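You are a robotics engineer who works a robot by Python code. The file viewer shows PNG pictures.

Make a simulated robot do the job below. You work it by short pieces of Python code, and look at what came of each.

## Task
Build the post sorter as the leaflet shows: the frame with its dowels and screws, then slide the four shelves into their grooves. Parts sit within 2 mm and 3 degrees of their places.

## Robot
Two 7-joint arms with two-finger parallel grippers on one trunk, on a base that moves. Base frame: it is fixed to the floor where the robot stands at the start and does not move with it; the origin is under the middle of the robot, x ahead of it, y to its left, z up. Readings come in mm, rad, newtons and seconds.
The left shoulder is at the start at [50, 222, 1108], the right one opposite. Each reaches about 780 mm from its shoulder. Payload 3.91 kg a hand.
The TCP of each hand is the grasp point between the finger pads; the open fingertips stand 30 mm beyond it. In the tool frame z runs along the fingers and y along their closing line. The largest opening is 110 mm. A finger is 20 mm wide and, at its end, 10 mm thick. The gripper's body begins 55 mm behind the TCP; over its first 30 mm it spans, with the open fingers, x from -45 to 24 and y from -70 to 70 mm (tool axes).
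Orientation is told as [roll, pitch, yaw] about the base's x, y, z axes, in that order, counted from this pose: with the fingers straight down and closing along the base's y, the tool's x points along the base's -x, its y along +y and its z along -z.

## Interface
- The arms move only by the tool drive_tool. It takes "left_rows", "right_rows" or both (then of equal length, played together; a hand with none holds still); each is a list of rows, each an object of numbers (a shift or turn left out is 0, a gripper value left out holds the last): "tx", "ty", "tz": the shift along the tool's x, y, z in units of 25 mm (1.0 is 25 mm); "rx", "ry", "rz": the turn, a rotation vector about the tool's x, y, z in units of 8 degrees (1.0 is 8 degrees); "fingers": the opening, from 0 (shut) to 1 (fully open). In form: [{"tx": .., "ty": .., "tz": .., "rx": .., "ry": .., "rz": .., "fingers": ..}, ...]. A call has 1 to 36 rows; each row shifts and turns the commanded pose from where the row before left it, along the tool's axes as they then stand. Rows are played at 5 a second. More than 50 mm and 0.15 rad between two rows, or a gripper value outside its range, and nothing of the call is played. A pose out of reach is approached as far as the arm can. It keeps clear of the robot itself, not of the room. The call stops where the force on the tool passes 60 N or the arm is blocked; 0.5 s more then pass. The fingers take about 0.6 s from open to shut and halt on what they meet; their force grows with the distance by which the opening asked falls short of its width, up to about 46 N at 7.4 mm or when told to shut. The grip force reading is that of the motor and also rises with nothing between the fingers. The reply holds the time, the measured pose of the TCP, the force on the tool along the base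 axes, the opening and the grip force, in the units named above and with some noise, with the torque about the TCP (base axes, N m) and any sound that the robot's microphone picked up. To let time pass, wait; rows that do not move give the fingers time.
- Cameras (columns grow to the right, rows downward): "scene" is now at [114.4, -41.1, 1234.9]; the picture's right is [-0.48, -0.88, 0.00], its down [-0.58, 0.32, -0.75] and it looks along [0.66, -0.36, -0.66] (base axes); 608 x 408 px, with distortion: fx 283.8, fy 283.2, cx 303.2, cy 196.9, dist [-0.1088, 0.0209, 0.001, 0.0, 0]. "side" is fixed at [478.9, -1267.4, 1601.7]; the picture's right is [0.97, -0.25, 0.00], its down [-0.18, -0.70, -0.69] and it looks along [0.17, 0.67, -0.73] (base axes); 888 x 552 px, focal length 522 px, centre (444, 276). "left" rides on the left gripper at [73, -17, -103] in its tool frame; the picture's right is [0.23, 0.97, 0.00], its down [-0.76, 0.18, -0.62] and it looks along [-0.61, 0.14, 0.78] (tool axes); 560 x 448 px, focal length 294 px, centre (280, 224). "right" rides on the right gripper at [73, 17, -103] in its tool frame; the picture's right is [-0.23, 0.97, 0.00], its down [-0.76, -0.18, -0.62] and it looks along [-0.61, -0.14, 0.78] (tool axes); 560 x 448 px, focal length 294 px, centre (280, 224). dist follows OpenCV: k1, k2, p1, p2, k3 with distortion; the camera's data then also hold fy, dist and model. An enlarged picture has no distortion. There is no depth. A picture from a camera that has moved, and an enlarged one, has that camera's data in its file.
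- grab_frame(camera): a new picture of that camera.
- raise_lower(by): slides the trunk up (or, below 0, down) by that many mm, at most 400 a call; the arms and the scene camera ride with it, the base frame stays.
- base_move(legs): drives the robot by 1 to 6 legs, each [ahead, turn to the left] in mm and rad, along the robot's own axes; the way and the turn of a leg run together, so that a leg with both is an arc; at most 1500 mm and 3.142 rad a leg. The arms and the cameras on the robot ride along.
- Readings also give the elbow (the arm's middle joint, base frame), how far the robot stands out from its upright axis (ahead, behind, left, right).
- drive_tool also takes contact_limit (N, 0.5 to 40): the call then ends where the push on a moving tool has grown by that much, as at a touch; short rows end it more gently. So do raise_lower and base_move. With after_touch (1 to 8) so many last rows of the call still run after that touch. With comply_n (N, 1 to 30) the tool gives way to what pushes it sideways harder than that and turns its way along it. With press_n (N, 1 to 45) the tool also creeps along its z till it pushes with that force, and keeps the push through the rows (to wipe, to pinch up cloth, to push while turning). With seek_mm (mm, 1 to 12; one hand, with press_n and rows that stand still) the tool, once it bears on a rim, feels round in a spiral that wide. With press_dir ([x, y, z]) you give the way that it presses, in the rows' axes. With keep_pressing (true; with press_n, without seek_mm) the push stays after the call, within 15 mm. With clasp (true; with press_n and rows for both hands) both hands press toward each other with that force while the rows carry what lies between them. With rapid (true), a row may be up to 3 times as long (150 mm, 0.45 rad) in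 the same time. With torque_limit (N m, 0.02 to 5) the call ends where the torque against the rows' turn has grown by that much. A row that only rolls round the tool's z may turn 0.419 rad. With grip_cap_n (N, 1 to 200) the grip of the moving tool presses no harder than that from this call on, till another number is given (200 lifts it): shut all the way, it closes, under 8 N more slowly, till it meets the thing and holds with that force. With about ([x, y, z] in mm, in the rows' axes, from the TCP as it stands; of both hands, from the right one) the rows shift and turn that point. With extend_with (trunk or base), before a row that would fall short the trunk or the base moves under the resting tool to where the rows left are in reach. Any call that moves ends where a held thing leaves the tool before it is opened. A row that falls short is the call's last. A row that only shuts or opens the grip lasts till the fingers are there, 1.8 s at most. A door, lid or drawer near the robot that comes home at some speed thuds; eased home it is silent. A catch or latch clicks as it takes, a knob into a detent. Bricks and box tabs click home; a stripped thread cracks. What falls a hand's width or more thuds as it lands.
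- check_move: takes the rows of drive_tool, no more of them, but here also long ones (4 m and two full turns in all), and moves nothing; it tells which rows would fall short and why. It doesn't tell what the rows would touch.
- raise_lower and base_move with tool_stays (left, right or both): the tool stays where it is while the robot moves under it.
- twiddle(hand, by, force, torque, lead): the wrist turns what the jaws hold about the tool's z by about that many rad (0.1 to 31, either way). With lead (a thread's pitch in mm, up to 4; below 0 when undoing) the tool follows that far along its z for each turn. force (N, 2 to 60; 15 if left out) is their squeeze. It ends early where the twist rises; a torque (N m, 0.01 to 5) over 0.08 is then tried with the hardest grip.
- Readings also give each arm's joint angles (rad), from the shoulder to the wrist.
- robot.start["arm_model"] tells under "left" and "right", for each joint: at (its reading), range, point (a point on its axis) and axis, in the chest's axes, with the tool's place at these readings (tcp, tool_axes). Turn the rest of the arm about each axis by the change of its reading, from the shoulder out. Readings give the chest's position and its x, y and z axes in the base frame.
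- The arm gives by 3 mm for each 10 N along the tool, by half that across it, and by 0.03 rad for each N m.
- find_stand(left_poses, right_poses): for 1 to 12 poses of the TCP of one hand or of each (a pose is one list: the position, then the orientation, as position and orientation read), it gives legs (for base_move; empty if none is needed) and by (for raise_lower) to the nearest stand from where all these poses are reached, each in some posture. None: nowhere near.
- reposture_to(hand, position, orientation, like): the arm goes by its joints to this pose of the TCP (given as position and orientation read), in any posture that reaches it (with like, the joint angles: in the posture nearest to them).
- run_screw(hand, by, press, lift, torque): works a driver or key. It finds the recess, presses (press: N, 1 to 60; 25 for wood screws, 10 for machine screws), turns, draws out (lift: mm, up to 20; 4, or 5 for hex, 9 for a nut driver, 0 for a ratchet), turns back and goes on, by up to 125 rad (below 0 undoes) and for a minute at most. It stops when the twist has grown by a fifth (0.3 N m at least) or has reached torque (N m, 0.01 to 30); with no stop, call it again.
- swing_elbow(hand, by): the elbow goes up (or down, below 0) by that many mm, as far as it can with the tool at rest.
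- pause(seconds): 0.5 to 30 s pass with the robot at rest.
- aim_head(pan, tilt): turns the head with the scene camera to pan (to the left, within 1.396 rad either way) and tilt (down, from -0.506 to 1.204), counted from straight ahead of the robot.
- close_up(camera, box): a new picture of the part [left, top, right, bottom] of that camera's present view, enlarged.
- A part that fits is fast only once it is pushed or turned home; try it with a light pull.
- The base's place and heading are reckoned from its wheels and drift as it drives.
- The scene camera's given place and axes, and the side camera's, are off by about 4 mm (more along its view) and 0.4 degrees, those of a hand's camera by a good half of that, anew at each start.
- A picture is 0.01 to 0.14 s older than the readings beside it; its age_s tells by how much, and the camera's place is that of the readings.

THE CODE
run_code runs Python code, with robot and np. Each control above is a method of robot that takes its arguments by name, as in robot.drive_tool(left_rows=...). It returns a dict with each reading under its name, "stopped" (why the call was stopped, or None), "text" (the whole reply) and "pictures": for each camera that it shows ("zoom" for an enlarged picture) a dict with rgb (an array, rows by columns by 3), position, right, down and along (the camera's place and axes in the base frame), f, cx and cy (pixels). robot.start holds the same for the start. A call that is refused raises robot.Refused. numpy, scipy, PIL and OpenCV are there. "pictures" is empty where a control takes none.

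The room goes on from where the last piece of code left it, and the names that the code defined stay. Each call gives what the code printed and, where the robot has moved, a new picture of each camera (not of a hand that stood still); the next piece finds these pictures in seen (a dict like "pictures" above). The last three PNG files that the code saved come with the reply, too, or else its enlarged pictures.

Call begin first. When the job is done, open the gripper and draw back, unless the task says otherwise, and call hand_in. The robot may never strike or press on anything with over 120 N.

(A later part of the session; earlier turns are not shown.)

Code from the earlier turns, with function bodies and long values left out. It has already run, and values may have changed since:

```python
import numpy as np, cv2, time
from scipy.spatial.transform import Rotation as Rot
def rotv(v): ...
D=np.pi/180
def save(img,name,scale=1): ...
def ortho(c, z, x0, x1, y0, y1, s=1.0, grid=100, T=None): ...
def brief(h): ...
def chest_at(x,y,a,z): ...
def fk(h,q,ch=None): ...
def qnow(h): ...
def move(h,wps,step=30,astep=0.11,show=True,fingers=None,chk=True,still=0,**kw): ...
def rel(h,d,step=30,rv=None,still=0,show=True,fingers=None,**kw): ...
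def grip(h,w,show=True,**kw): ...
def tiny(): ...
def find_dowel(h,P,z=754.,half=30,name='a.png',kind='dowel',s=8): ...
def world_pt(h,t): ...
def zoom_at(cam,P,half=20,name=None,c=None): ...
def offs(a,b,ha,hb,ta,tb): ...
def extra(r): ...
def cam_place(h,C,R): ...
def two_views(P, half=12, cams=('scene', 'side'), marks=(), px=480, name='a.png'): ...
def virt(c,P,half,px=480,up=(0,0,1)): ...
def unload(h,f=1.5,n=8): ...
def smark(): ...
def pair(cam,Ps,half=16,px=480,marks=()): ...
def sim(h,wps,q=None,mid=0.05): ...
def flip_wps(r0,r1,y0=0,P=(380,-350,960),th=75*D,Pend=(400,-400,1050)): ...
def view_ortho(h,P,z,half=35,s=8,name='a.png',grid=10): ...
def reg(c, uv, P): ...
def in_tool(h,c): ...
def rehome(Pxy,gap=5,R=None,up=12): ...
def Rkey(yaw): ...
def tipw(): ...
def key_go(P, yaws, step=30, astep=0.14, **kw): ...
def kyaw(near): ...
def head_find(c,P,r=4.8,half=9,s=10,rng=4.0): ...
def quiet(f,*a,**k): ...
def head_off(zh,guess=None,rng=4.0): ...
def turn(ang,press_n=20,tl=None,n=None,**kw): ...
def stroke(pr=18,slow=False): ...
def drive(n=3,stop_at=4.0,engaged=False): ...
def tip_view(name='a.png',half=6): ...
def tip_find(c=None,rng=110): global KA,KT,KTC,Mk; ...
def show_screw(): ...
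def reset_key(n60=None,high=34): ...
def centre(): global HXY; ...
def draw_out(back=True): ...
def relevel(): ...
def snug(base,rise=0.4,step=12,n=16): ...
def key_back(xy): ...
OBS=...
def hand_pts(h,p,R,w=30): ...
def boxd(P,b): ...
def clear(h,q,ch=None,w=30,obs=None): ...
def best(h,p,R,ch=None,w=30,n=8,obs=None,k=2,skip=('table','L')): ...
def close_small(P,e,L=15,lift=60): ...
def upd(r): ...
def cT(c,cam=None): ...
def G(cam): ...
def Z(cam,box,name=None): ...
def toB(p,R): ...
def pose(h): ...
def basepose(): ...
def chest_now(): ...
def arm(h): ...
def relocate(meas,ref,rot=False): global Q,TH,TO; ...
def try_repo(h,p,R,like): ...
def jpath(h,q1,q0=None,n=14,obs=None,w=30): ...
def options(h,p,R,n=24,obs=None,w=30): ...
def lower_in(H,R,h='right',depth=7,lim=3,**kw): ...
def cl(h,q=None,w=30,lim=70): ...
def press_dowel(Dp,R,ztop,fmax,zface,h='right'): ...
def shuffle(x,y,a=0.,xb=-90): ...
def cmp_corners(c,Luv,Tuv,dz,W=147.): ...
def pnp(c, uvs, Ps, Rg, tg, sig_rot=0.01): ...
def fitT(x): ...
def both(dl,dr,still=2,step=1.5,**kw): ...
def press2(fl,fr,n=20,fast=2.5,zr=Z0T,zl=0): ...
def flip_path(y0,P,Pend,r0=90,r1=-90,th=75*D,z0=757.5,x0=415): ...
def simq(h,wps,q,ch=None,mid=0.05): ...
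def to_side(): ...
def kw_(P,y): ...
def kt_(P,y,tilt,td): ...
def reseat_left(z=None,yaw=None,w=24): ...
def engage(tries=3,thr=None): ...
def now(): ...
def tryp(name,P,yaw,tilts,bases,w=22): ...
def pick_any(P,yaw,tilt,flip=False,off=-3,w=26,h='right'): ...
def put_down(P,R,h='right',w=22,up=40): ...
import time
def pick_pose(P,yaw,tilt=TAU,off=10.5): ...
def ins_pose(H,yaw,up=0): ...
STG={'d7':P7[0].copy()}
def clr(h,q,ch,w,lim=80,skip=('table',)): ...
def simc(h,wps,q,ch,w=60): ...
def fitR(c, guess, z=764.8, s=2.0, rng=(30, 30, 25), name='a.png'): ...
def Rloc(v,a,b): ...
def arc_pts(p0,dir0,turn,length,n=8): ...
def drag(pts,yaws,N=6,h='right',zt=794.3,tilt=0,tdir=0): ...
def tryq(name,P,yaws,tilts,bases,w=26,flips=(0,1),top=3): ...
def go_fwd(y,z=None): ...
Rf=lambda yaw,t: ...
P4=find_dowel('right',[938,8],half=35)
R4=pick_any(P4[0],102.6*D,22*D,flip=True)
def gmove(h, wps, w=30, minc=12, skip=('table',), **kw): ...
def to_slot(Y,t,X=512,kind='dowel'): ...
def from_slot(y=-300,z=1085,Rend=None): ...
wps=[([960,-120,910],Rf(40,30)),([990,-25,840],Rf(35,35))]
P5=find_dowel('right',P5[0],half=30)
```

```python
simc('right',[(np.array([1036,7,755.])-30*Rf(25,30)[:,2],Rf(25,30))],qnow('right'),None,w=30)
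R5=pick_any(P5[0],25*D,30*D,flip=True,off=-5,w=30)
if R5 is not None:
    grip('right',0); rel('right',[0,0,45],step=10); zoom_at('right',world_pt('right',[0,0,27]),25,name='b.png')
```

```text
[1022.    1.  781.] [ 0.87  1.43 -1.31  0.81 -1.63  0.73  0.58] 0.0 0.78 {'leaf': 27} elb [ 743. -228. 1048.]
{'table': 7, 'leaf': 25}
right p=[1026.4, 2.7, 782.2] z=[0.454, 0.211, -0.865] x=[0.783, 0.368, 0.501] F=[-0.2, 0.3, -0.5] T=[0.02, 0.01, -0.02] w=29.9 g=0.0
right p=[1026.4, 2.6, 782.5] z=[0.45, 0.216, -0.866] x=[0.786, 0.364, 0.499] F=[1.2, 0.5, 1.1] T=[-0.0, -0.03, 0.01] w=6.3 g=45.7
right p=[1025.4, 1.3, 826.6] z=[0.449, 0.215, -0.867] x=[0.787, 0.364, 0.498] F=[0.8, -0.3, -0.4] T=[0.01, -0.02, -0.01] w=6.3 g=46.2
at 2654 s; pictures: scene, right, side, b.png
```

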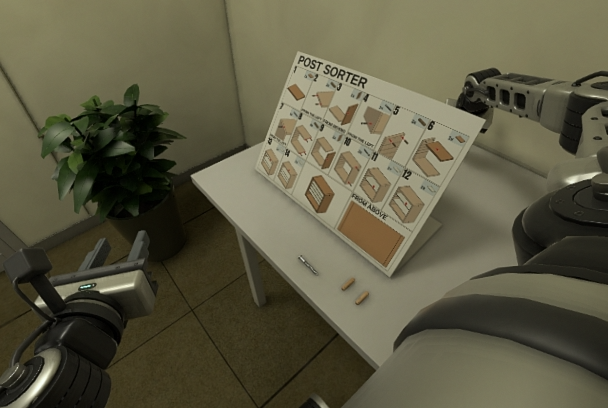

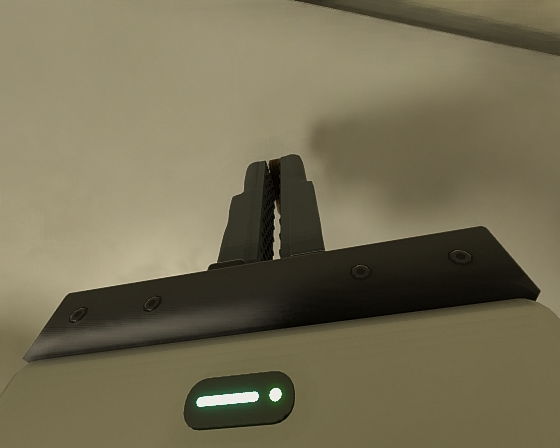

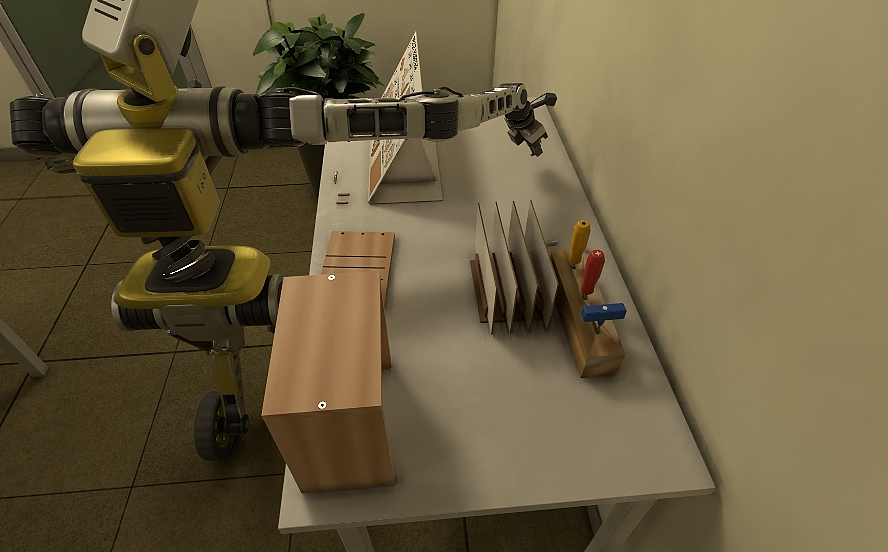

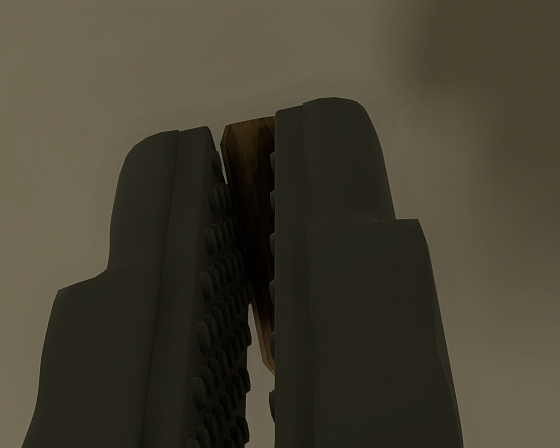

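```python
gmove('right',[([970,-110,900],Rf(35,30)),([890,-205,960],Rf(45,28))],w=10)
to_slot(-139,30,X=520)
STG['d5']=find_dowel('right',[515,-138],half=22)[0]
```

```text
right p=[889.1, -203.5, 962.4] z=[0.327, 0.335, -0.884] x=[0.623, 0.627, 0.468] F=[-0.6, 0.7, -0.5] T=[0.0, -0.01, -0.02] w=6.3 g=46.3 [ 1.09  2.5  -1.41  1.86 -1.29  0.84  0.11] {}
base [ 212.83 -485.81    1.52] chest 1199.0 [ 880. -386. 1077.] {}
right p=[505.3, -147.9, 858.5] z=[0.497, -0.005, -0.868] x=[0.868, 0.002, 0.497] F=[-0.2, 0.1, -0.4] T=[0.01, 0.04, -0.01] w=6.3 g=45.9 [ 0.83  0.84 -1.32  2.01 -2.39  1.94  2.62] {'leaf': 76}
right p=[506.6, -138.6, 841.1] z=[0.502, -0.001, -0.865] x=[0.865, -0.001, 0.502] F=[-0.3, 1.0, -0.2] T=[-0.02, 0.02, 0.01] w=22.3 g=0.1
dowel [ 515.24 -139.59] dir 179.4 len 29.5 wid 7.7
at 2674 s; pictures: scene, right, left, side, a.png
```

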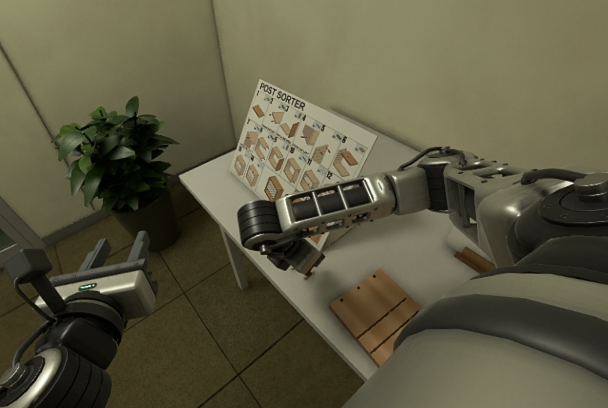

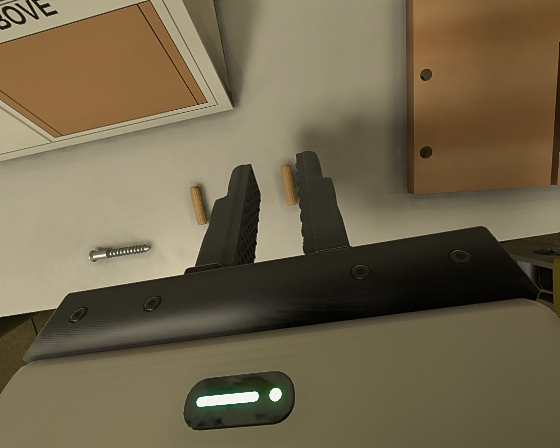

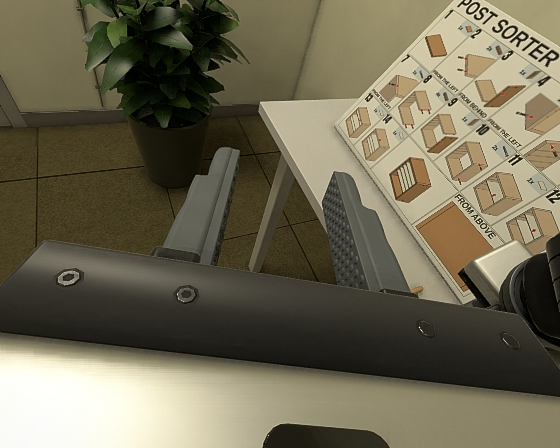

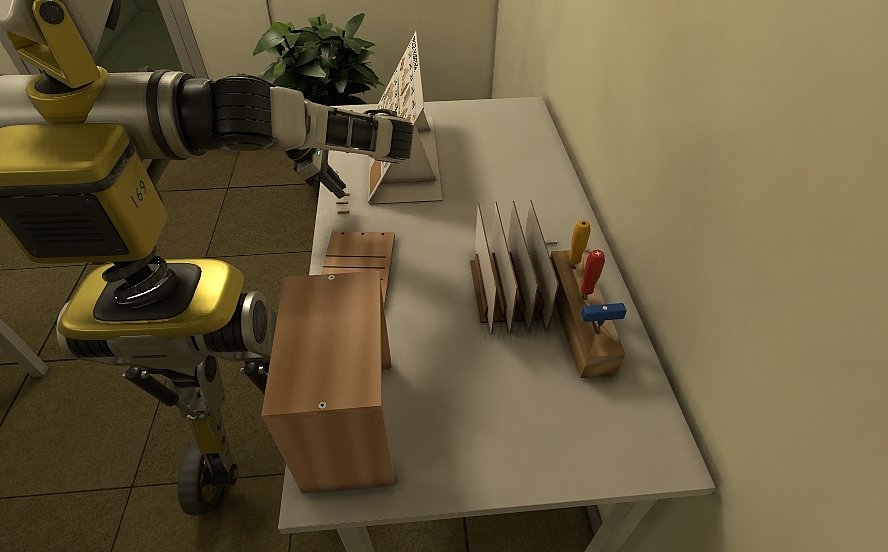

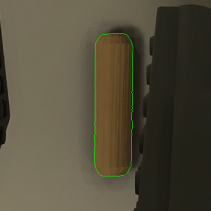

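```python
STG['d5']=np.array([515.2,-139.6,754])
t0=time.time()
B_=[(225,-220,87,1020),(225,-220,87,1070),(225,-270,87,1020),(225,-270,87,1070),(225,-270,87,980)]
tryq('d8',(1091,-345),(-58,-45),(40,50),B_,flips=(1,))
tryq('s4',(1005,-306),(180,),(0,6),B_,flips=(0,))
tryq('s4 end-to-end',(997,-306),(-90,),(25,35),B_,flips=(1,),w=70)
print(time.time()-t0)
```

```text
d8
   ((225, -270, 87, 1020), -58, 50, 1, 26, 'wall', [2.6, 1.44, 2.23, 0.67, -1.21, 0.89, 1.78])
   ((225, -220, 87, 1070), -58, 50, 1, 23, 'lf7', [2.71, 1.65, 2.19, 0.48, -1.31, 0.84, 1.72])
   ((225, -270, 87, 1070), -58, 40, 1, 19, 'wall', [0.38, 1.17, 1.8, 0.31, 1.92, 1.08, 1.13])
   ((225, -220, 87, 1020), -58, 50, 1, 26, 'rack', [2.92, 2.11, -1.76, 0.68, 2.73, 1.29, 1.18])
   ((225, -270, 87, 980), -58, 40, 1, -6, 'lf7', [1.89, 1.25, 1.95, 0.63, 0.31, 0.84, 1.09])
s4
   ((225, -270, 87, 980), 180, 6, 0, 23, 'rack', [1.11, 1.8, -1.85, 0.36, -0.85, 1.54, 0.01])
   ((225, -220, 87, 1020), 180, 0, 0, 17, 'rack', [1.64, 2.03, -1.83, 0.6, -1.42, 1.43, 0.08])
   ((225, -220, 87, 1070), 180, 0, 0, 17, 'rack', [2.08, 2.03, -1.88, 0.49, -1.81, 1.45, 0.02])
   ((225, -270, 87, 1020), 180, 0, 0, 17, 'rack', [1.36, 1.97, -1.88, 0.71, -1.13, 1.32, 0.2])
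   ((225, -270, 87, 1070), 180, 0, 0, 17, 'rack', [2.09, 2.02, -1.95, 0.63, -1.77, 1.45, 0.19])
s4 end-to-end
   ((225, -220, 87, 1020), -90, 35, 1, 8, 'rack', [-0.08, 1.82, -1.4, 0.81, -0.78, 1.14, 1.95])
   ((225, -220, 87, 1070), -90, 35, 1, 8, 'rack', [-0.09, 1.67, -1.35, 0.7, -0.85, 1.13, 1.98])
   ((225, -270, 87, 1020), -90, 35, 1, 8, 'rack', [-0.21, 1.8, -1.1, 0.79, -0.93, 1.25, 2.05])
   ((225, -270, 87, 1070), -90, 35, 1, 8, 'rack', [0.01, 1.63, -1.12, 0.67, -1.15, 1.28, 2.1])
   ((225, -270, 87, 980), -90, 35, 1, 8, 'rack', [-0.26, 1.91, -1.15, 0.83, -0.8, 1.25, 1.99])
20.608766555786133
at 2674 s; pictures: none, as the robot has not moved
```

```python
gmove('right',[([520,-150,900],Rf(0,22)),([620,-220,940],Rf(0,22)),([740,-290,1010],Rf(10,22)),([880,-440,1110],Rf(0,22))],w=22)
x0,y0,a0=basepose(); q=qnow('right')
for y,z in ((-400,1200),(-245,1200),(-245,1120),(-245,1055)):
    print(y,z,clr('right',q,chest_at(x0+(y-y0)/np.tan(a0),y,a0,z),22,lim=120))
go_fwd(-245,1060)
wps=[([980,-215,930],Rf(-10,25)),([1030,-270,880],Rf(-45,42)),([1066,-318,810],Rf(-52,48)),([1077,-327,778],Rf(-52,48))]
simc('right',wps,qnow('right'),None,w=30)
```

```text
right p=[877.8, -439.5, 1111.3] z=[0.371, 0.004, -0.929] x=[0.929, -0.005, 0.371] F=[-0.2, 0.4, -0.3] T=[-0.01, 0.01, -0.01] w=22.3 g=0.0 [ 0.99  2.55 -1.28  1.88 -1.45  1.14  0.98] {}
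-400 1200 {}
-245 1200 {}
-245 1120 {'leaf': 96}
-245 1055 {'rack': 86, 'leaf': 76}
base [ 223.85 -246.35    1.53] chest 1059.0 [ 888. -198.  971.] {}
  [ 980 -215  930] [ 1.05  2.31 -1.41  1.51 -1.59  1.11  1.02] 0.0 0.1 {'rack': 68} elb [ 675. -375. 1155.]
  [1030 -270  880] [ 0.82  2.08 -1.56  1.29 -1.83  1.09  1.78] 0.0 0.29 {'rack': 21} elb [ 715. -310. 1147.]
  [1066 -318  810] [ 0.79  1.81 -1.88  0.91 -1.69  0.9   1.86] 0.0 0.6 {'rack': 18, 'wall': 44, 'block': 45, 'drv': 79, 'rackb': 40} elb [ 741. -259. 1092.]
  [1077 -327  778] [ 0.65  1.66 -2.01  0.72 -1.39  0.76  1.78] 0.0 0.56 {'rack': 27, 'wall': 33, 'block': 42, 'drv': 74, 'rackb': 24, 'leaf': 54} elb [ 747. -230. 1061.]
at 2685 s; pictures: scene, right, left, side
```

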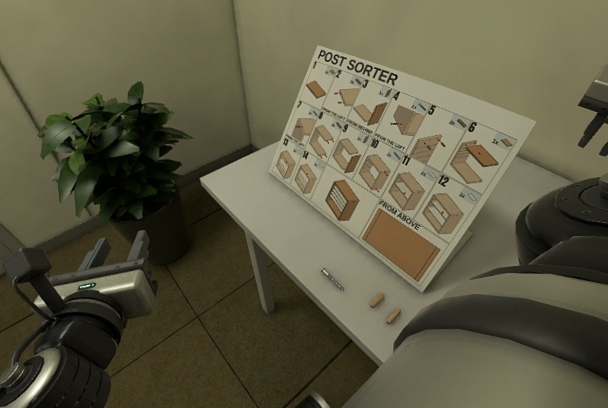

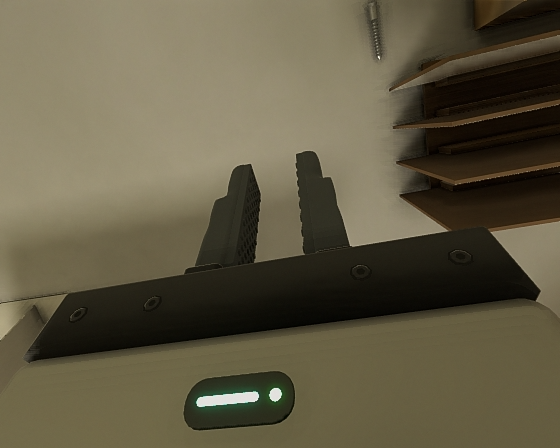

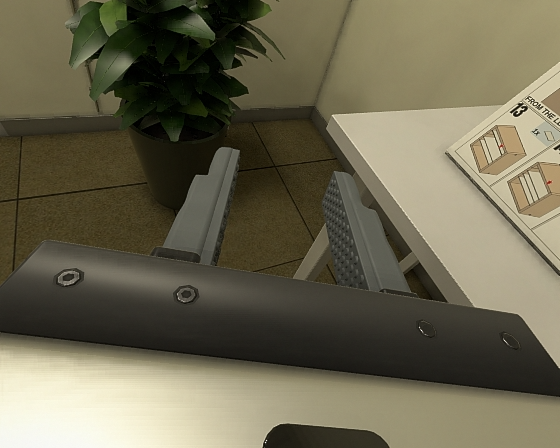

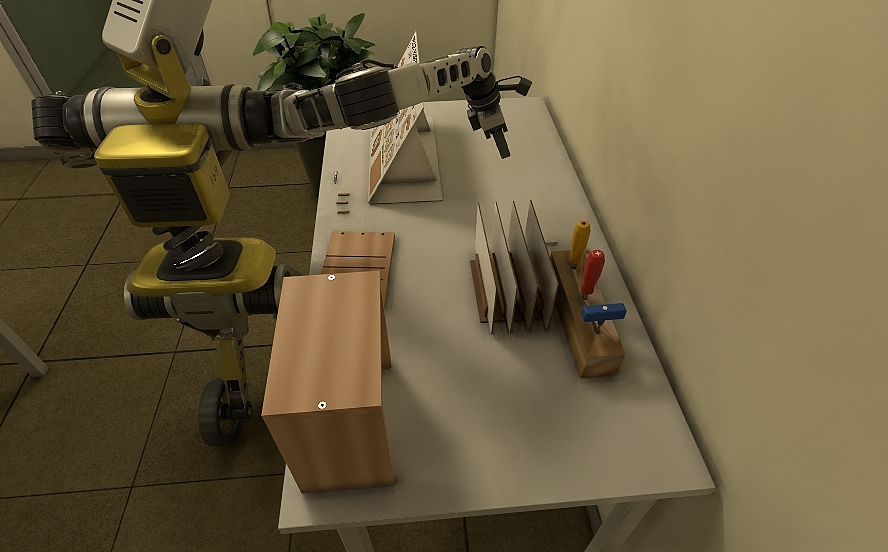

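```python
gmove('right',[([985,-200,920],Rf(-15,28)),([1040,-255,865],Rf(-48,44))],fingers=32/110)
P8=find_dowel('right',[1091,-345],half=35)
c=G('right'); save(ortho(c,752,900,1160,-420,-220,3.5,20),'b.png')
```

```text
right p=[1042.8, -255.0, 866.2] z=[0.466, -0.515, -0.719] x=[0.479, -0.537, 0.695] F=[-0.1, 1.2, 0.3] T=[0.05, 0.03, 0.0] w=31.7 g=0.2 [ 0.76  1.97 -1.53  1.18 -1.83  1.1   1.84] {'rack': 37, 'wall': 70}
dowel [1093.39 -342.78] dir 124.0 len 31.6 wid 8.0
at 2687 s; pictures: scene, right, side, a.png, b.png
```

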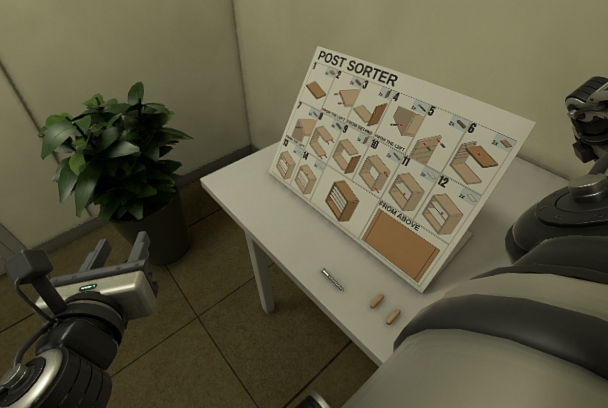

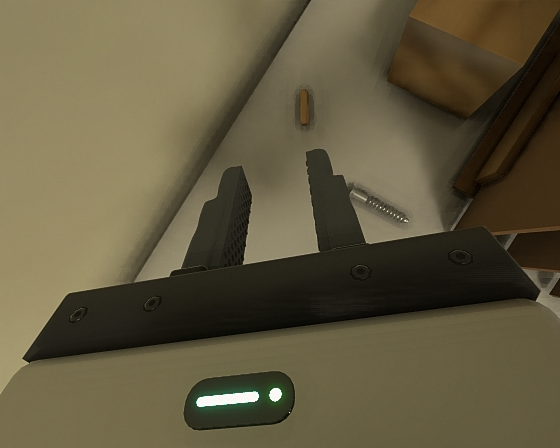

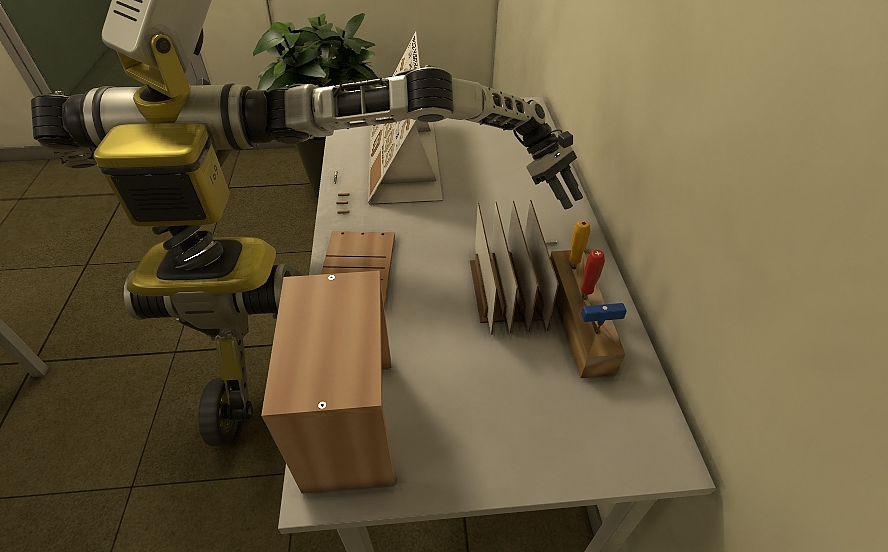

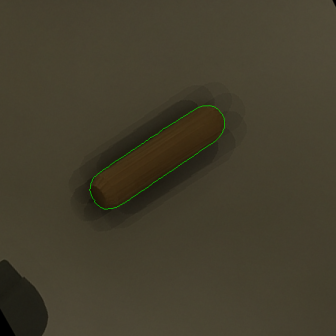

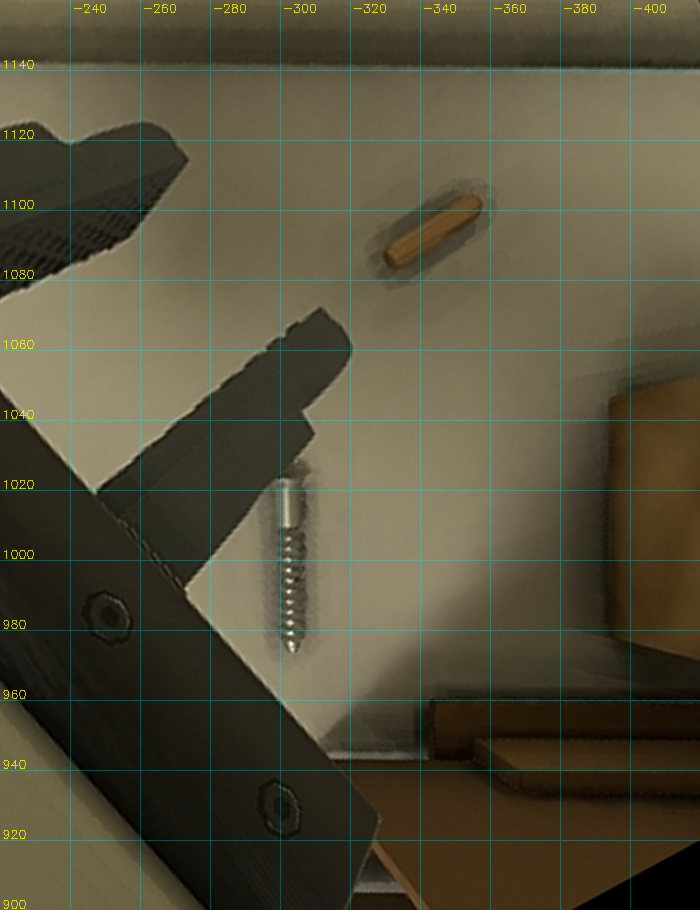

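```python
R_=Rf(-55,42); tcp=np.array([1093.4,-342.8,750+6.7])+7*np.array([np.cos(-55*D),np.sin(-55*D),0])-30*R_[:,2]
simc('right',[(tcp+[0,0,22],R_),(tcp,R_)],qnow('right'),None,w=26)
gmove('right',[(tcp+[-8,12,40],R_)],w=26)
R8=pick_any(P8[0],-55*D,42*D,flip=True,off=-7,w=26)
if R8 is not None:
    grip('right',0); rel('right',[-5,8,35],step=8); zoom_at('right',world_pt('right',[0,0,27]),25,name='b.png')
```

```text
[1086. -332.  801.] [ 0.63  1.63 -2.06  0.53 -1.01  0.83  1.47] 0.0 0.49 {'rack': 37, 'wall': 19, 'block': 44, 'drv': 69, 'rackb': 36, 'leaf': 48} elb [ 747. -225. 1054.]
  [1086. -332.  779.] [ 0.42  1.54 -2.05  0.43 -0.76  0.79  1.41] 0.0 0.4 {'rack': 32, 'wall': 17, 'block': 47, 'drv': 69, 'rackb': 31, 'leaf': 35} elb [ 747. -214. 1032.]
right p=[1078.7, -318.3, 819.8] z=[0.382, -0.546, -0.746] x=[0.432, -0.608, 0.666] F=[-0.2, 0.5, 0.2] T=[0.03, -0.03, 0.01] w=31.7 g=0.1 [ 0.87  1.75 -1.94  0.68 -1.42  0.94  1.59] {'rack': 35, 'wall': 24, 'block': 53, 'rackb': 56, 'leaf': 73}
{'table': 6, 'rack': 35, 'wall': 17, 'block': 48, 'rackb': 32, 'leaf': 35}
right p=[1085.3, -331.7, 779.2] z=[0.387, -0.548, -0.741] x=[0.428, -0.605, 0.671] F=[-0.0, 0.1, 0.7] T=[-0.0, -0.03, 0.04] w=26.0 g=0.1
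right p=[1085.3, -331.7, 779.2] z=[0.387, -0.548, -0.741] x=[0.428, -0.605, 0.671] F=[-0.3, -0.1, 0.5] T=[0.01, 0.01, 0.0] w=6.4 g=46.0
right p=[1079.7, -323.9, 813.7] z=[0.386, -0.548, -0.742] x=[0.429, -0.605, 0.671] F=[0.1, -0.4, 0.6] T=[-0.02, -0.01, 0.03] w=6.4 g=46.5
at 2695 s; pictures: scene, right, side, b.png
```

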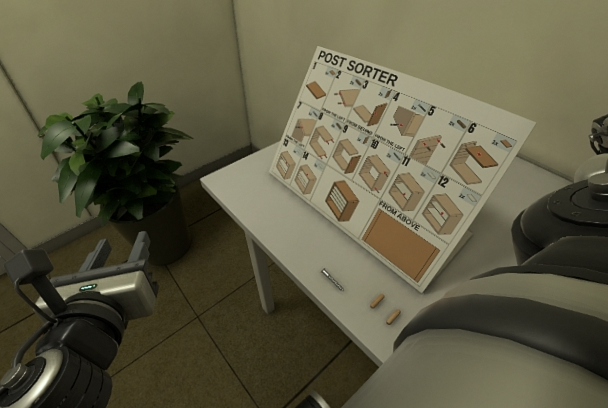

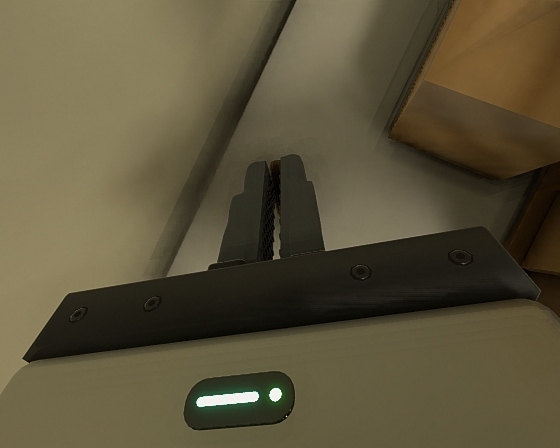

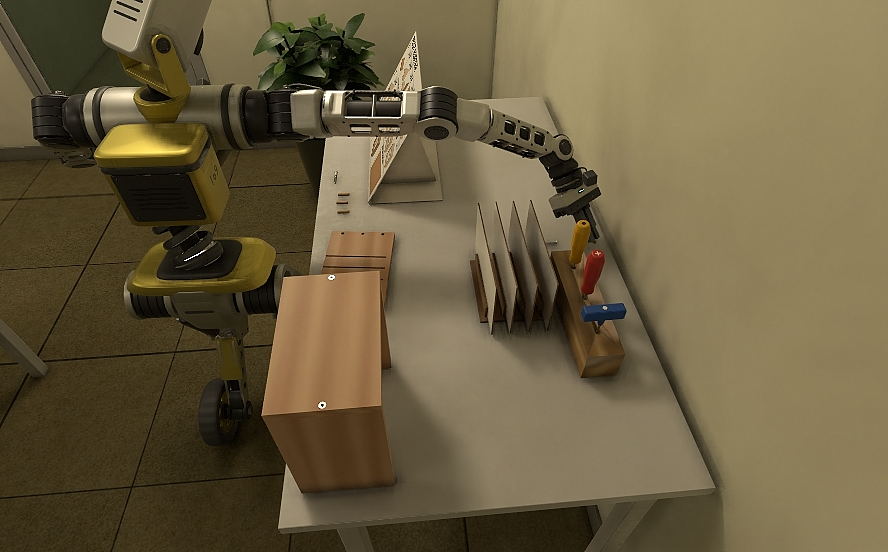

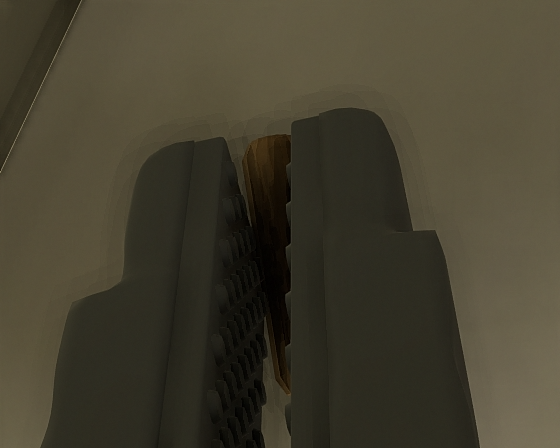

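```python
gmove('right',[([1040,-255,865],Rf(-50,42)),([985,-200,920],Rf(-15,36)),([890,-198,970],Rf(10,32))],w=10)
go_fwd(-490,1200)
for yaw in (0,15,30):
    R_=Rf(yaw,42); tcp=np.array([525,-178,756.7])-30*R_[:,2]; print(yaw)
    simc('right',[([740,-290,1010],Rf(20,35)),([620,-220,940],Rf(yaw,38)),(tcp+[0,0,70],R_),(tcp,R_)],qnow('right'),None,w=22)
```

```text
right p=[891.6, -198.6, 971.4] z=[0.522, 0.091, -0.848] x=[0.835, 0.147, 0.529] F=[0.3, 1.0, 0.1] T=[-0.05, 0.03, 0.0] w=6.4 g=45.3 [ 1.4   2.56 -1.34  2.   -1.8   1.26  0.87] {'leaf': 66}
base [ 211.42 -485.88    1.52] chest 1196.0 [ 881. -441. 1107.] {}
0
  [ 740 -290 1010] [ 1.41  2.17 -1.61  2.45 -2.27  1.36  1.59] 0.0 0.06 {} elb [ 687. -607. 1219.]
  [ 620 -220  940] [ 1.18  1.37 -1.62  2.37 -2.3   1.9   2.56] 0.0 0.03 {} elb [ 728. -387. 1165.]
  [ 505. -178.  849.] [ 1.14  0.76 -1.84  2.03 -2.28  1.96  2.93] 0.0 0.05 {} elb [ 637. -249. 1095.]
  [ 505. -178.  779.] [ 0.93  0.7  -1.78  1.83 -2.46  1.86  2.87] 0.0 0.09 {'leaf': 65} elb [ 622. -264. 1049.]
15
  [ 740 -290 1010] [ 1.41  2.17 -1.61  2.45 -2.27  1.36  1.59] 0.0 0.06 {} elb [ 687. -607. 1219.]
  [ 620 -220  940] [ 1.1   1.46 -1.59  2.46 -2.47  1.78  2.34] 1.8 0.0 {} elb [ 732. -413. 1172.]
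  [ 506. -183.  849.] [ 1.14  0.8  -1.92  2.15 -2.47  1.92  2.78] 0.0 0.09 {} elb [ 646. -258. 1097.]
  [ 506. -183.  779.] [ 0.99  0.73 -1.93  1.95 -2.6   1.8   2.78] 0.0 0.15 {'leaf': 70} elb [ 630. -263. 1061.]
30
  [ 740 -290 1010] [ 1.41  2.17 -1.61  2.45 -2.27  1.36  1.59] 0.0 0.06 {} elb [ 687. -607. 1219.]
  [ 620 -220  940] [ 1.05  1.57 -1.61  2.51 -2.62  1.59  2.12] 22.7 0.0 {'leaf': 78} elb [ 735. -443. 1185.]
  [ 508. -188.  849.] [ 1.12  0.88 -1.98  2.26 -2.7   1.86  2.59] 0.0 0.05 {} elb [ 663. -276. 1100.]
  [ 508. -188.  779.] [ 1.06  0.77 -2.11  2.05 -2.76  1.71  2.7 ] 0.0 0.11 {'leaf': 75} elb [ 641. -263. 1077.]
at 2703 s; pictures: scene, right, left, side
```

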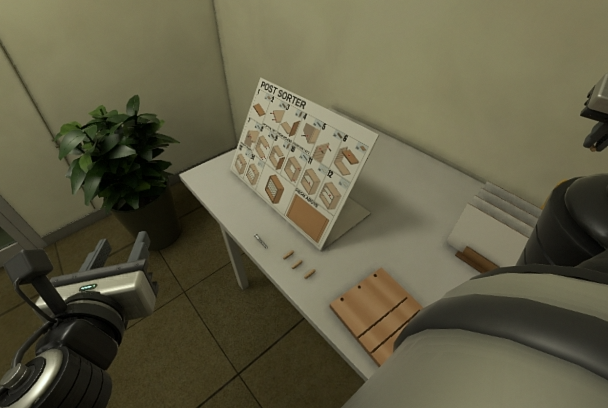

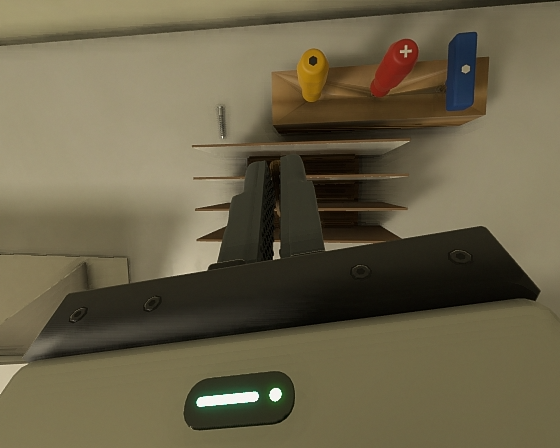

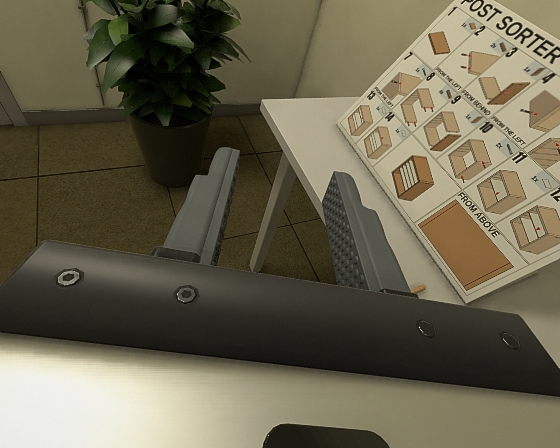

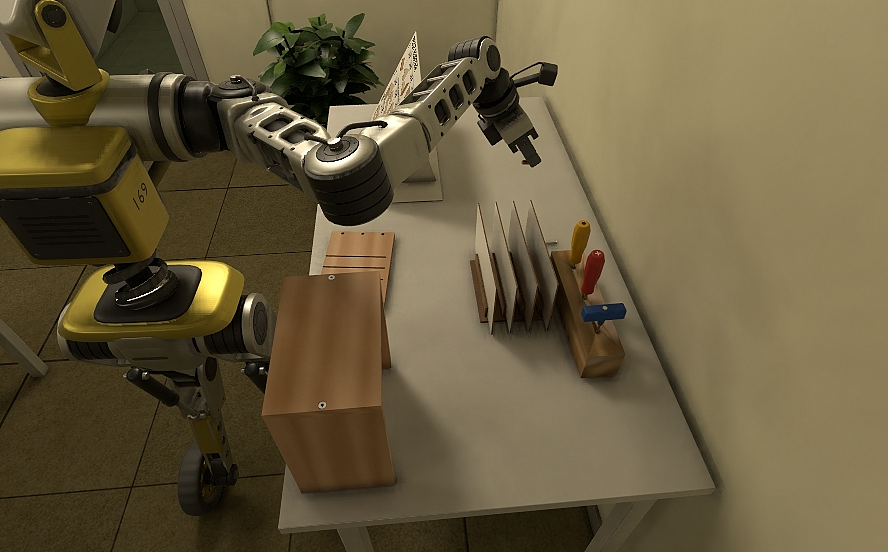

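```python
gmove('right',[([760,-280,1010],Rf(15,24)),([630,-210,930],Rf(0,26)),([515,-175,850],Rf(0,36))],w=10)
put_down([524,-177],Rf(0,39),up=55)
STG['d8']=find_dowel('right',[516,-177],half=22)[0]
```

```text
right p=[514.4, -173.6, 849.3] z=[0.587, 0.002, -0.81] x=[0.81, -0.006, 0.587] F=[0.3, 0.4, -0.4] T=[0.0, 0.0, -0.01] w=6.4 g=46.5 [ 1.07  0.86 -1.7   2.06 -2.32  1.89  2.83] {'leaf': 77}
right p=[505.5, -178.3, 835.8] z=[0.631, -0.004, -0.776] x=[0.776, 0.006, 0.631] F=[0.2, -0.1, 0.7] T=[-0.01, 0.01, 0.01] w=21.8 g=0.1
dowel [ 519.37 -178.63] dir 179.4 len 29.5 wid 7.8
at 2718 s; pictures: scene, right, side, a.png
```

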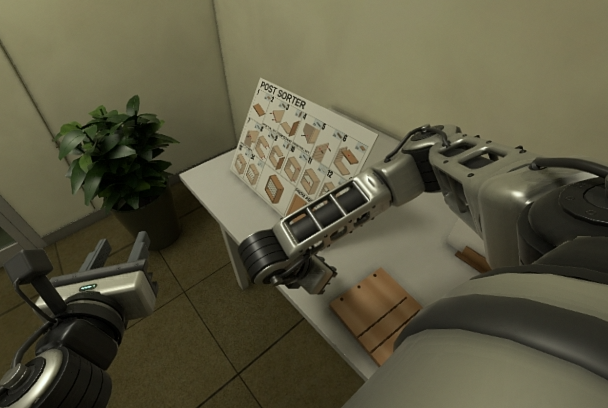

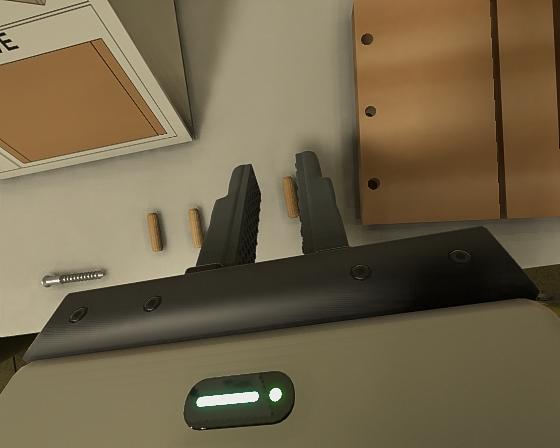

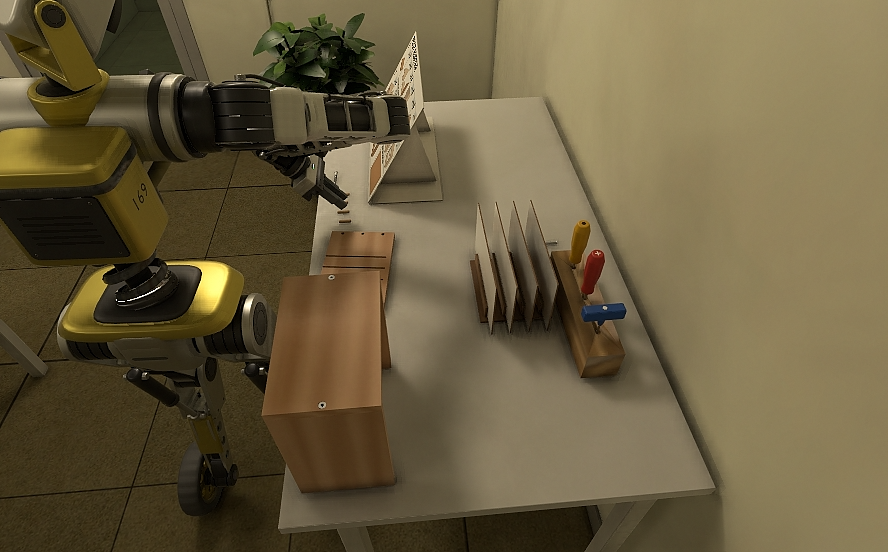

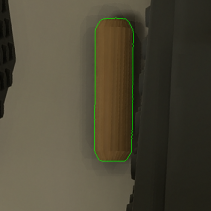

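```python
STG['d8']=np.array([519.4,-178.6,754]); print(STG)
t0=time.time()
for b in ((50,60,0,1060),(50,180,0,1060)):
    ch=chest_at(b[0],b[1],b[2]*D,b[3]); print('base',b)
    for P,yaw in (((512,-67),180),((512,-67),0),((519,-178),180),((519,-178),0),((492,20),-90),((540,20),-90),((540,-20),90)):
        p,R=pick_pose(P,yaw*D); print(' pick',P,yaw,best('right',p,R,ch,w=22,n=8,k=2))
print(time.time()-t0)
```

```text
{'d7': array([512.87, -67.03, 754.  ]), 'd4': array([ 511.5, -101.3,  754. ]), 'd5': array([ 515.2, -139.6,  754. ]), 'd8': array([ 519.4, -178.6,  754. ])}
base (50, 60, 0, 1060)
 pick (512, -67) 180 [([1.51, 0.42, -1.79, 1.28, -1.37, 1.48, 0.83], 0.53, {'table': 0, 'lf0': 40, 'lf1': 16, 'lf2': -19, 'lf3': -15, 'lf4': 13, 'lf5': 44, 'lf6': 62}), ([1.48, 0.43, -1.74, 1.28, 1.73, -1.51, -2.31], 0.5, {'table': 0, 'lf0': 40, 'lf1': 16, 'lf2': -19, 'lf3': -15, 'lf4': 13, 'lf5': 44, 'lf6': 62})]
 pick (512, -67) 0 [([1.45, 0.66, -1.74, 1.9, -1.99, 1.3, -1.82], 0.61, {'table': 0, 'lf0': 71}), ([1.37, 0.67, -1.64, 1.9, 1.12, -1.36, 1.29], 0.61, {'table': 0, 'lf0': 71})]
 pick (519, -178) 180 [([1.51, 0.65, -1.8, 1.29, -1.4, 1.5, 0.61], 0.5, {'table': 0, 'lf0': 44, 'lf1': 29, 'lf2': 40, 'lf3': 49, 'lf4': 50, 'lf5': 57, 'lf6': 73}), ([1.47, 0.66, -1.72, 1.29, 1.7, -1.54, -2.52], 0.47, {'table': 0, 'lf0': 44, 'lf1': 29, 'lf2': 40, 'lf3': 49, 'lf4': 50, 'lf5': 57, 'lf6': 73})]
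 pick (519, -178) 0 [([1.4, 0.98, -1.68, 1.92, -1.96, 1.23, -2.12], 0.59, {'table': 0, 'lf0': 77, 'lf1': 74}), ([1.27, 0.98, -1.51, 1.92, 1.14, -1.31, 0.99], 0.59, {'table': 0, 'lf0': 77, 'lf1': 74})]
 pick (492, 20) -90 [([1.56, 0.11, -1.88, 1.41, -1.59, 1.5, -0.26], 0.51, {'table': 0, 'lf0': 48, 'lf1': 40, 'lf2': 58, 'lf3': 77}), ([1.33, 0.14, -1.57, 1.41, 1.27, -1.73, 2.84], 0.16, {'table': 0, 'lf0': 48, 'lf1': 40, 'lf2': 58, 'lf3': 77})]
 pick (540, 20) -90 [([1.53, 0.04, -1.85, 1.15, -1.6, 1.51, -0.45], 0.44, {'table': 0, 'lf0': 17, 'lf1': 9, 'lf2': 10, 'lf3': 29, 'lf4': 50, 'lf5': 79}), ([1.47, 0.06, -1.75, 1.15, 1.44, -1.58, 2.69], 0.31, {'table': 0, 'lf0': 17, 'lf1': 9, 'lf2': 10, 'lf3': 29, 'lf4': 50, 'lf5': 79})]
 pick (540, -20) 90 [([1.31, 0.56, -1.49, 1.5, 1.5, -1.3, -0.66], 0.71, {'table': 0, 'lf0': 17, 'lf1': 9, 'lf2': 10, 'lf3': 29, 'lf4': 50, 'lf5': 79}), ([1.19, 0.54, -1.32, 1.5, -1.74, 1.4, 2.47], 0.53, {'table': 0, 'lf0': 17, 'lf1': 9, 'lf2': 10, 'lf3': 29, 'lf4': 50, 'lf5': 79})]
base (50, 180, 0, 1060)
 pick (512, -67) 180 [([1.51, 0.69, -1.8, 1.33, -1.41, 1.5, 0.62], 0.51, {'table': 0, 'lf0': 40, 'lf1': 16, 'lf2': -19, 'lf3': -15, 'lf4': 13, 'lf5': 44, 'lf6': 62}), ([1.47, 0.7, -1.72, 1.33, 1.69, -1.54, -2.52], 0.47, {'table': 0, 'lf0': 40, 'lf1': 16, 'lf2': -19, 'lf3': -15, 'lf4': 13, 'lf5': 44, 'lf6': 62})]
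 pick (512, -67) 0 [([1.39, 1.02, -1.68, 1.95, -1.97, 1.23, -2.13], 0.56, {'table': 0, 'lf0': 71}), ([1.25, 1.02, -1.5, 1.95, 1.13, -1.3, 0.98], 0.56, {'table': 0, 'lf0': 71})]
 pick (519, -178) 180 [([1.51, 0.83, -1.8, 1.17, -1.42, 1.53, 0.32], 0.48, {'table': 0, 'lf0': 44, 'lf1': 29, 'lf2': 40, 'lf3': 49, 'lf4': 50, 'lf5': 57, 'lf6': 73}), ([1.43, 0.84, -1.67, 1.17, 1.64, -1.58, -2.82], 0.19, {'table': 0, 'lf0': 44, 'lf1': 29, 'lf2': 40, 'lf3': 49, 'lf4': 50, 'lf5': 57, 'lf6': 73})]
 pick (519, -178) 0 [([1.14, 1.24, -1.36, 1.82, 1.24, -1.21, 0.62], 0.7, {'table': 0, 'lf0': 77, 'lf1': 74}), ([1.44, 1.24, -1.72, 1.82, -1.84, 1.11, -2.49], 0.51, {'table': 0, 'lf0': 77, 'lf1': 74})]
 pick (492, 20) -90 [([1.56, 0.49, -1.87, 1.67, -1.7, 1.5, -0.36], 0.51, {'table': 0, 'lf0': 48, 'lf1': 40, 'lf2': 58, 'lf3': 77}), ([1.37, 0.52, -1.61, 1.67, 1.28, -1.67, 2.74], 0.26, {'table': 0, 'lf0': 48, 'lf1': 40, 'lf2': 58, 'lf3': 77})]
 pick (540, 20) -90 [([1.55, 0.41, -1.85, 1.44, -1.68, 1.49, -0.52], 0.51, {'table': 0, 'lf0': 17, 'lf1': 9, 'lf2': 10, 'lf3': 29, 'lf4': 50, 'lf5': 79}), ([1.46, 0.43, -1.71, 1.44, 1.37, -1.58, 2.61], 0.39, {'table': 0, 'lf0': 17, 'lf1': 9, 'lf2': 10, 'lf3': 29, 'lf4': 50, 'lf5': 79})]
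 pick (540, -20) 90 [([1.33, 0.84, -1.53, 1.52, -1.53, 1.28, 2.22], 0.73, {'table': 0, 'lf0': 17, 'lf1': 9, 'lf2': 10, 'lf3': 29, 'lf4': 50, 'lf5': 79}), ([1.28, 0.83, -1.45, 1.52, 1.58, -1.31, -0.92], 0.7, {'table': 0, 'lf0': 17, 'lf1': 9, 'lf2': 10, 'lf3': 29, 'lf4': 50, 'lf5': 79})]
10.503025770187378
at 2718 s; pictures: none, as the robot has not moved
```

```python
OBS['rack']=([812,-562,750],[944,-298,898])
gmove('right',[([530,-175,890],Rf(0,24)),([630,-215,940],Rf(0,20)),([750,-290,1010],Rf(0,15)),([880,-430,1110],Rf(0,10))],w=22)
go_fwd(-255,1050)
wps=[([985,-205,900],Rf(0,0)),([1008,-230,840],Rf(0,0)),([1008,-304,830],Rf(0,0)),([1008,-304,780],Rf(0,0))]
simc('right',wps,qnow('right'),None,w=22)
```

```text
right p=[879.3, -431.5, 1108.1] z=[0.173, 0.004, -0.985] x=[0.985, -0.002, 0.173] F=[-0.6, -0.3, -0.5] T=[-0.02, 0.01, -0.02] w=21.8 g=0.1 [ 1.33  2.33 -1.22  1.67 -1.52  1.62  0.89] {}
base [ 222.62 -260.93    1.53] chest 1050.0 [ 890. -202.  963.] {}
  [ 985 -205  900] [ 1.14  1.99 -1.35  0.94 -1.33  1.53  0.49] 0.0 0.32 {'rack': 62, 'wall': 64} elb [ 721. -323. 1097.]
  [1008 -230  840] [ 1.28  1.89 -1.65  0.72 -1.24  1.41  0.32] 0.0 0.54 {'rack': 19, 'wall': 41} elb [ 731. -303. 1070.]
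  [1008 -304  830] [ 1.36  1.96 -1.82  0.63 -1.16  1.38  0.14] 0.0 0.6 {'rack': 19, 'wall': 41, 'block': 71, 'drv': 53, 'rackb': 35} elb [ 724. -325. 1065.]
  [1008 -304  780] [ 1.67  1.93 -2.07  0.56 -1.24  1.33  0.12] 0.0 0.5 {'rack': 14, 'wall': 41, 'block': 32, 'drv': 53, 'rackb': 32} elb [ 727. -318. 1032.]
at 2728 s; pictures: scene, right, left, side
```

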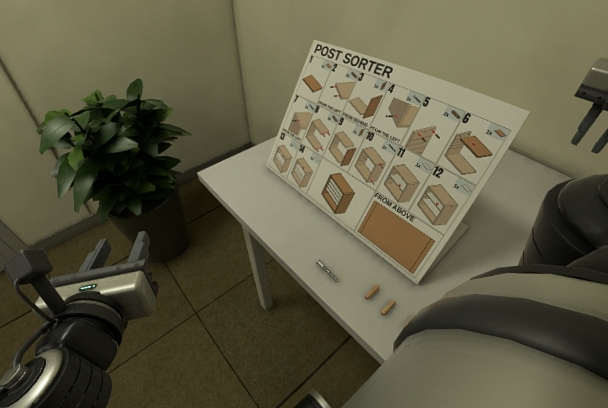

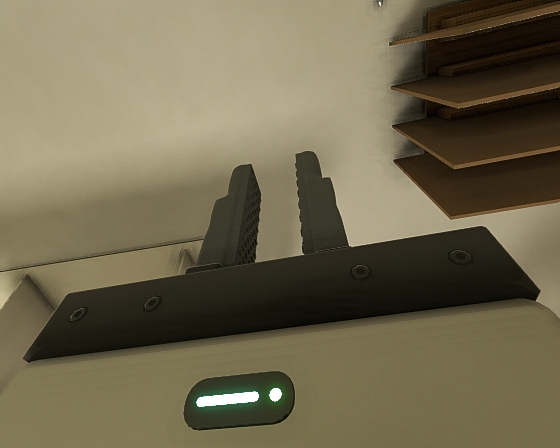

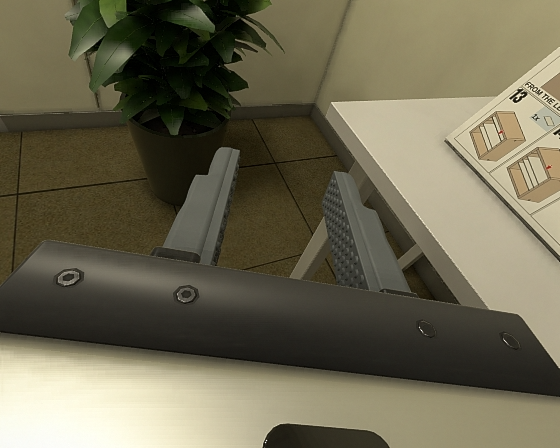

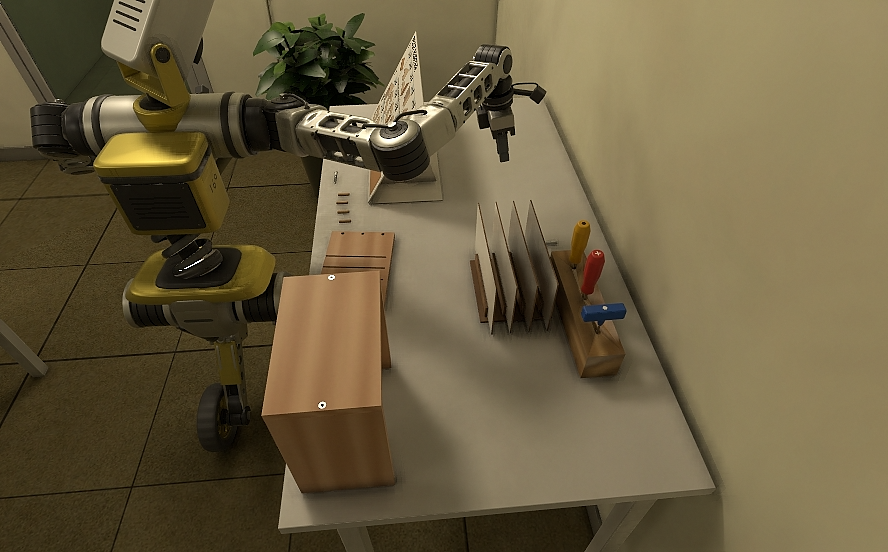

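```python
gmove('right',[([985,-200,905],Rf(0,0)),([1010,-215,860],Rf(0,0))],w=22)
r=upd(robot.swing_elbow(hand='right',by=50)); print(extra(r),np.round(qnow('right'),2),np.round(fk('right',qnow('right'))[2][3]),cl('right'))
c,im,f=view_ortho('right',[1000,-304],754,half=45,s=7,name='a.png')
```

```text
right p=[1011.1, -217.0, 860.0] z=[-0.0, 0.002, -1.0] x=[1.0, 0.0, 0.0] F=[-0.2, -0.6, 0.6] T=[-0.01, -0.01, 0.01] w=21.8 g=0.0 [ 1.34  1.87 -1.54  0.71 -1.38  1.5   0.35] {'rack': 28, 'wall': 40}
[] [ 0.65  1.9  -1.44  0.71 -0.81  1.32  0.26] [ 734. -276. 1107.] {'rack': 29, 'wall': 39}
at 2732 s; pictures: scene, right, side, a.png
```

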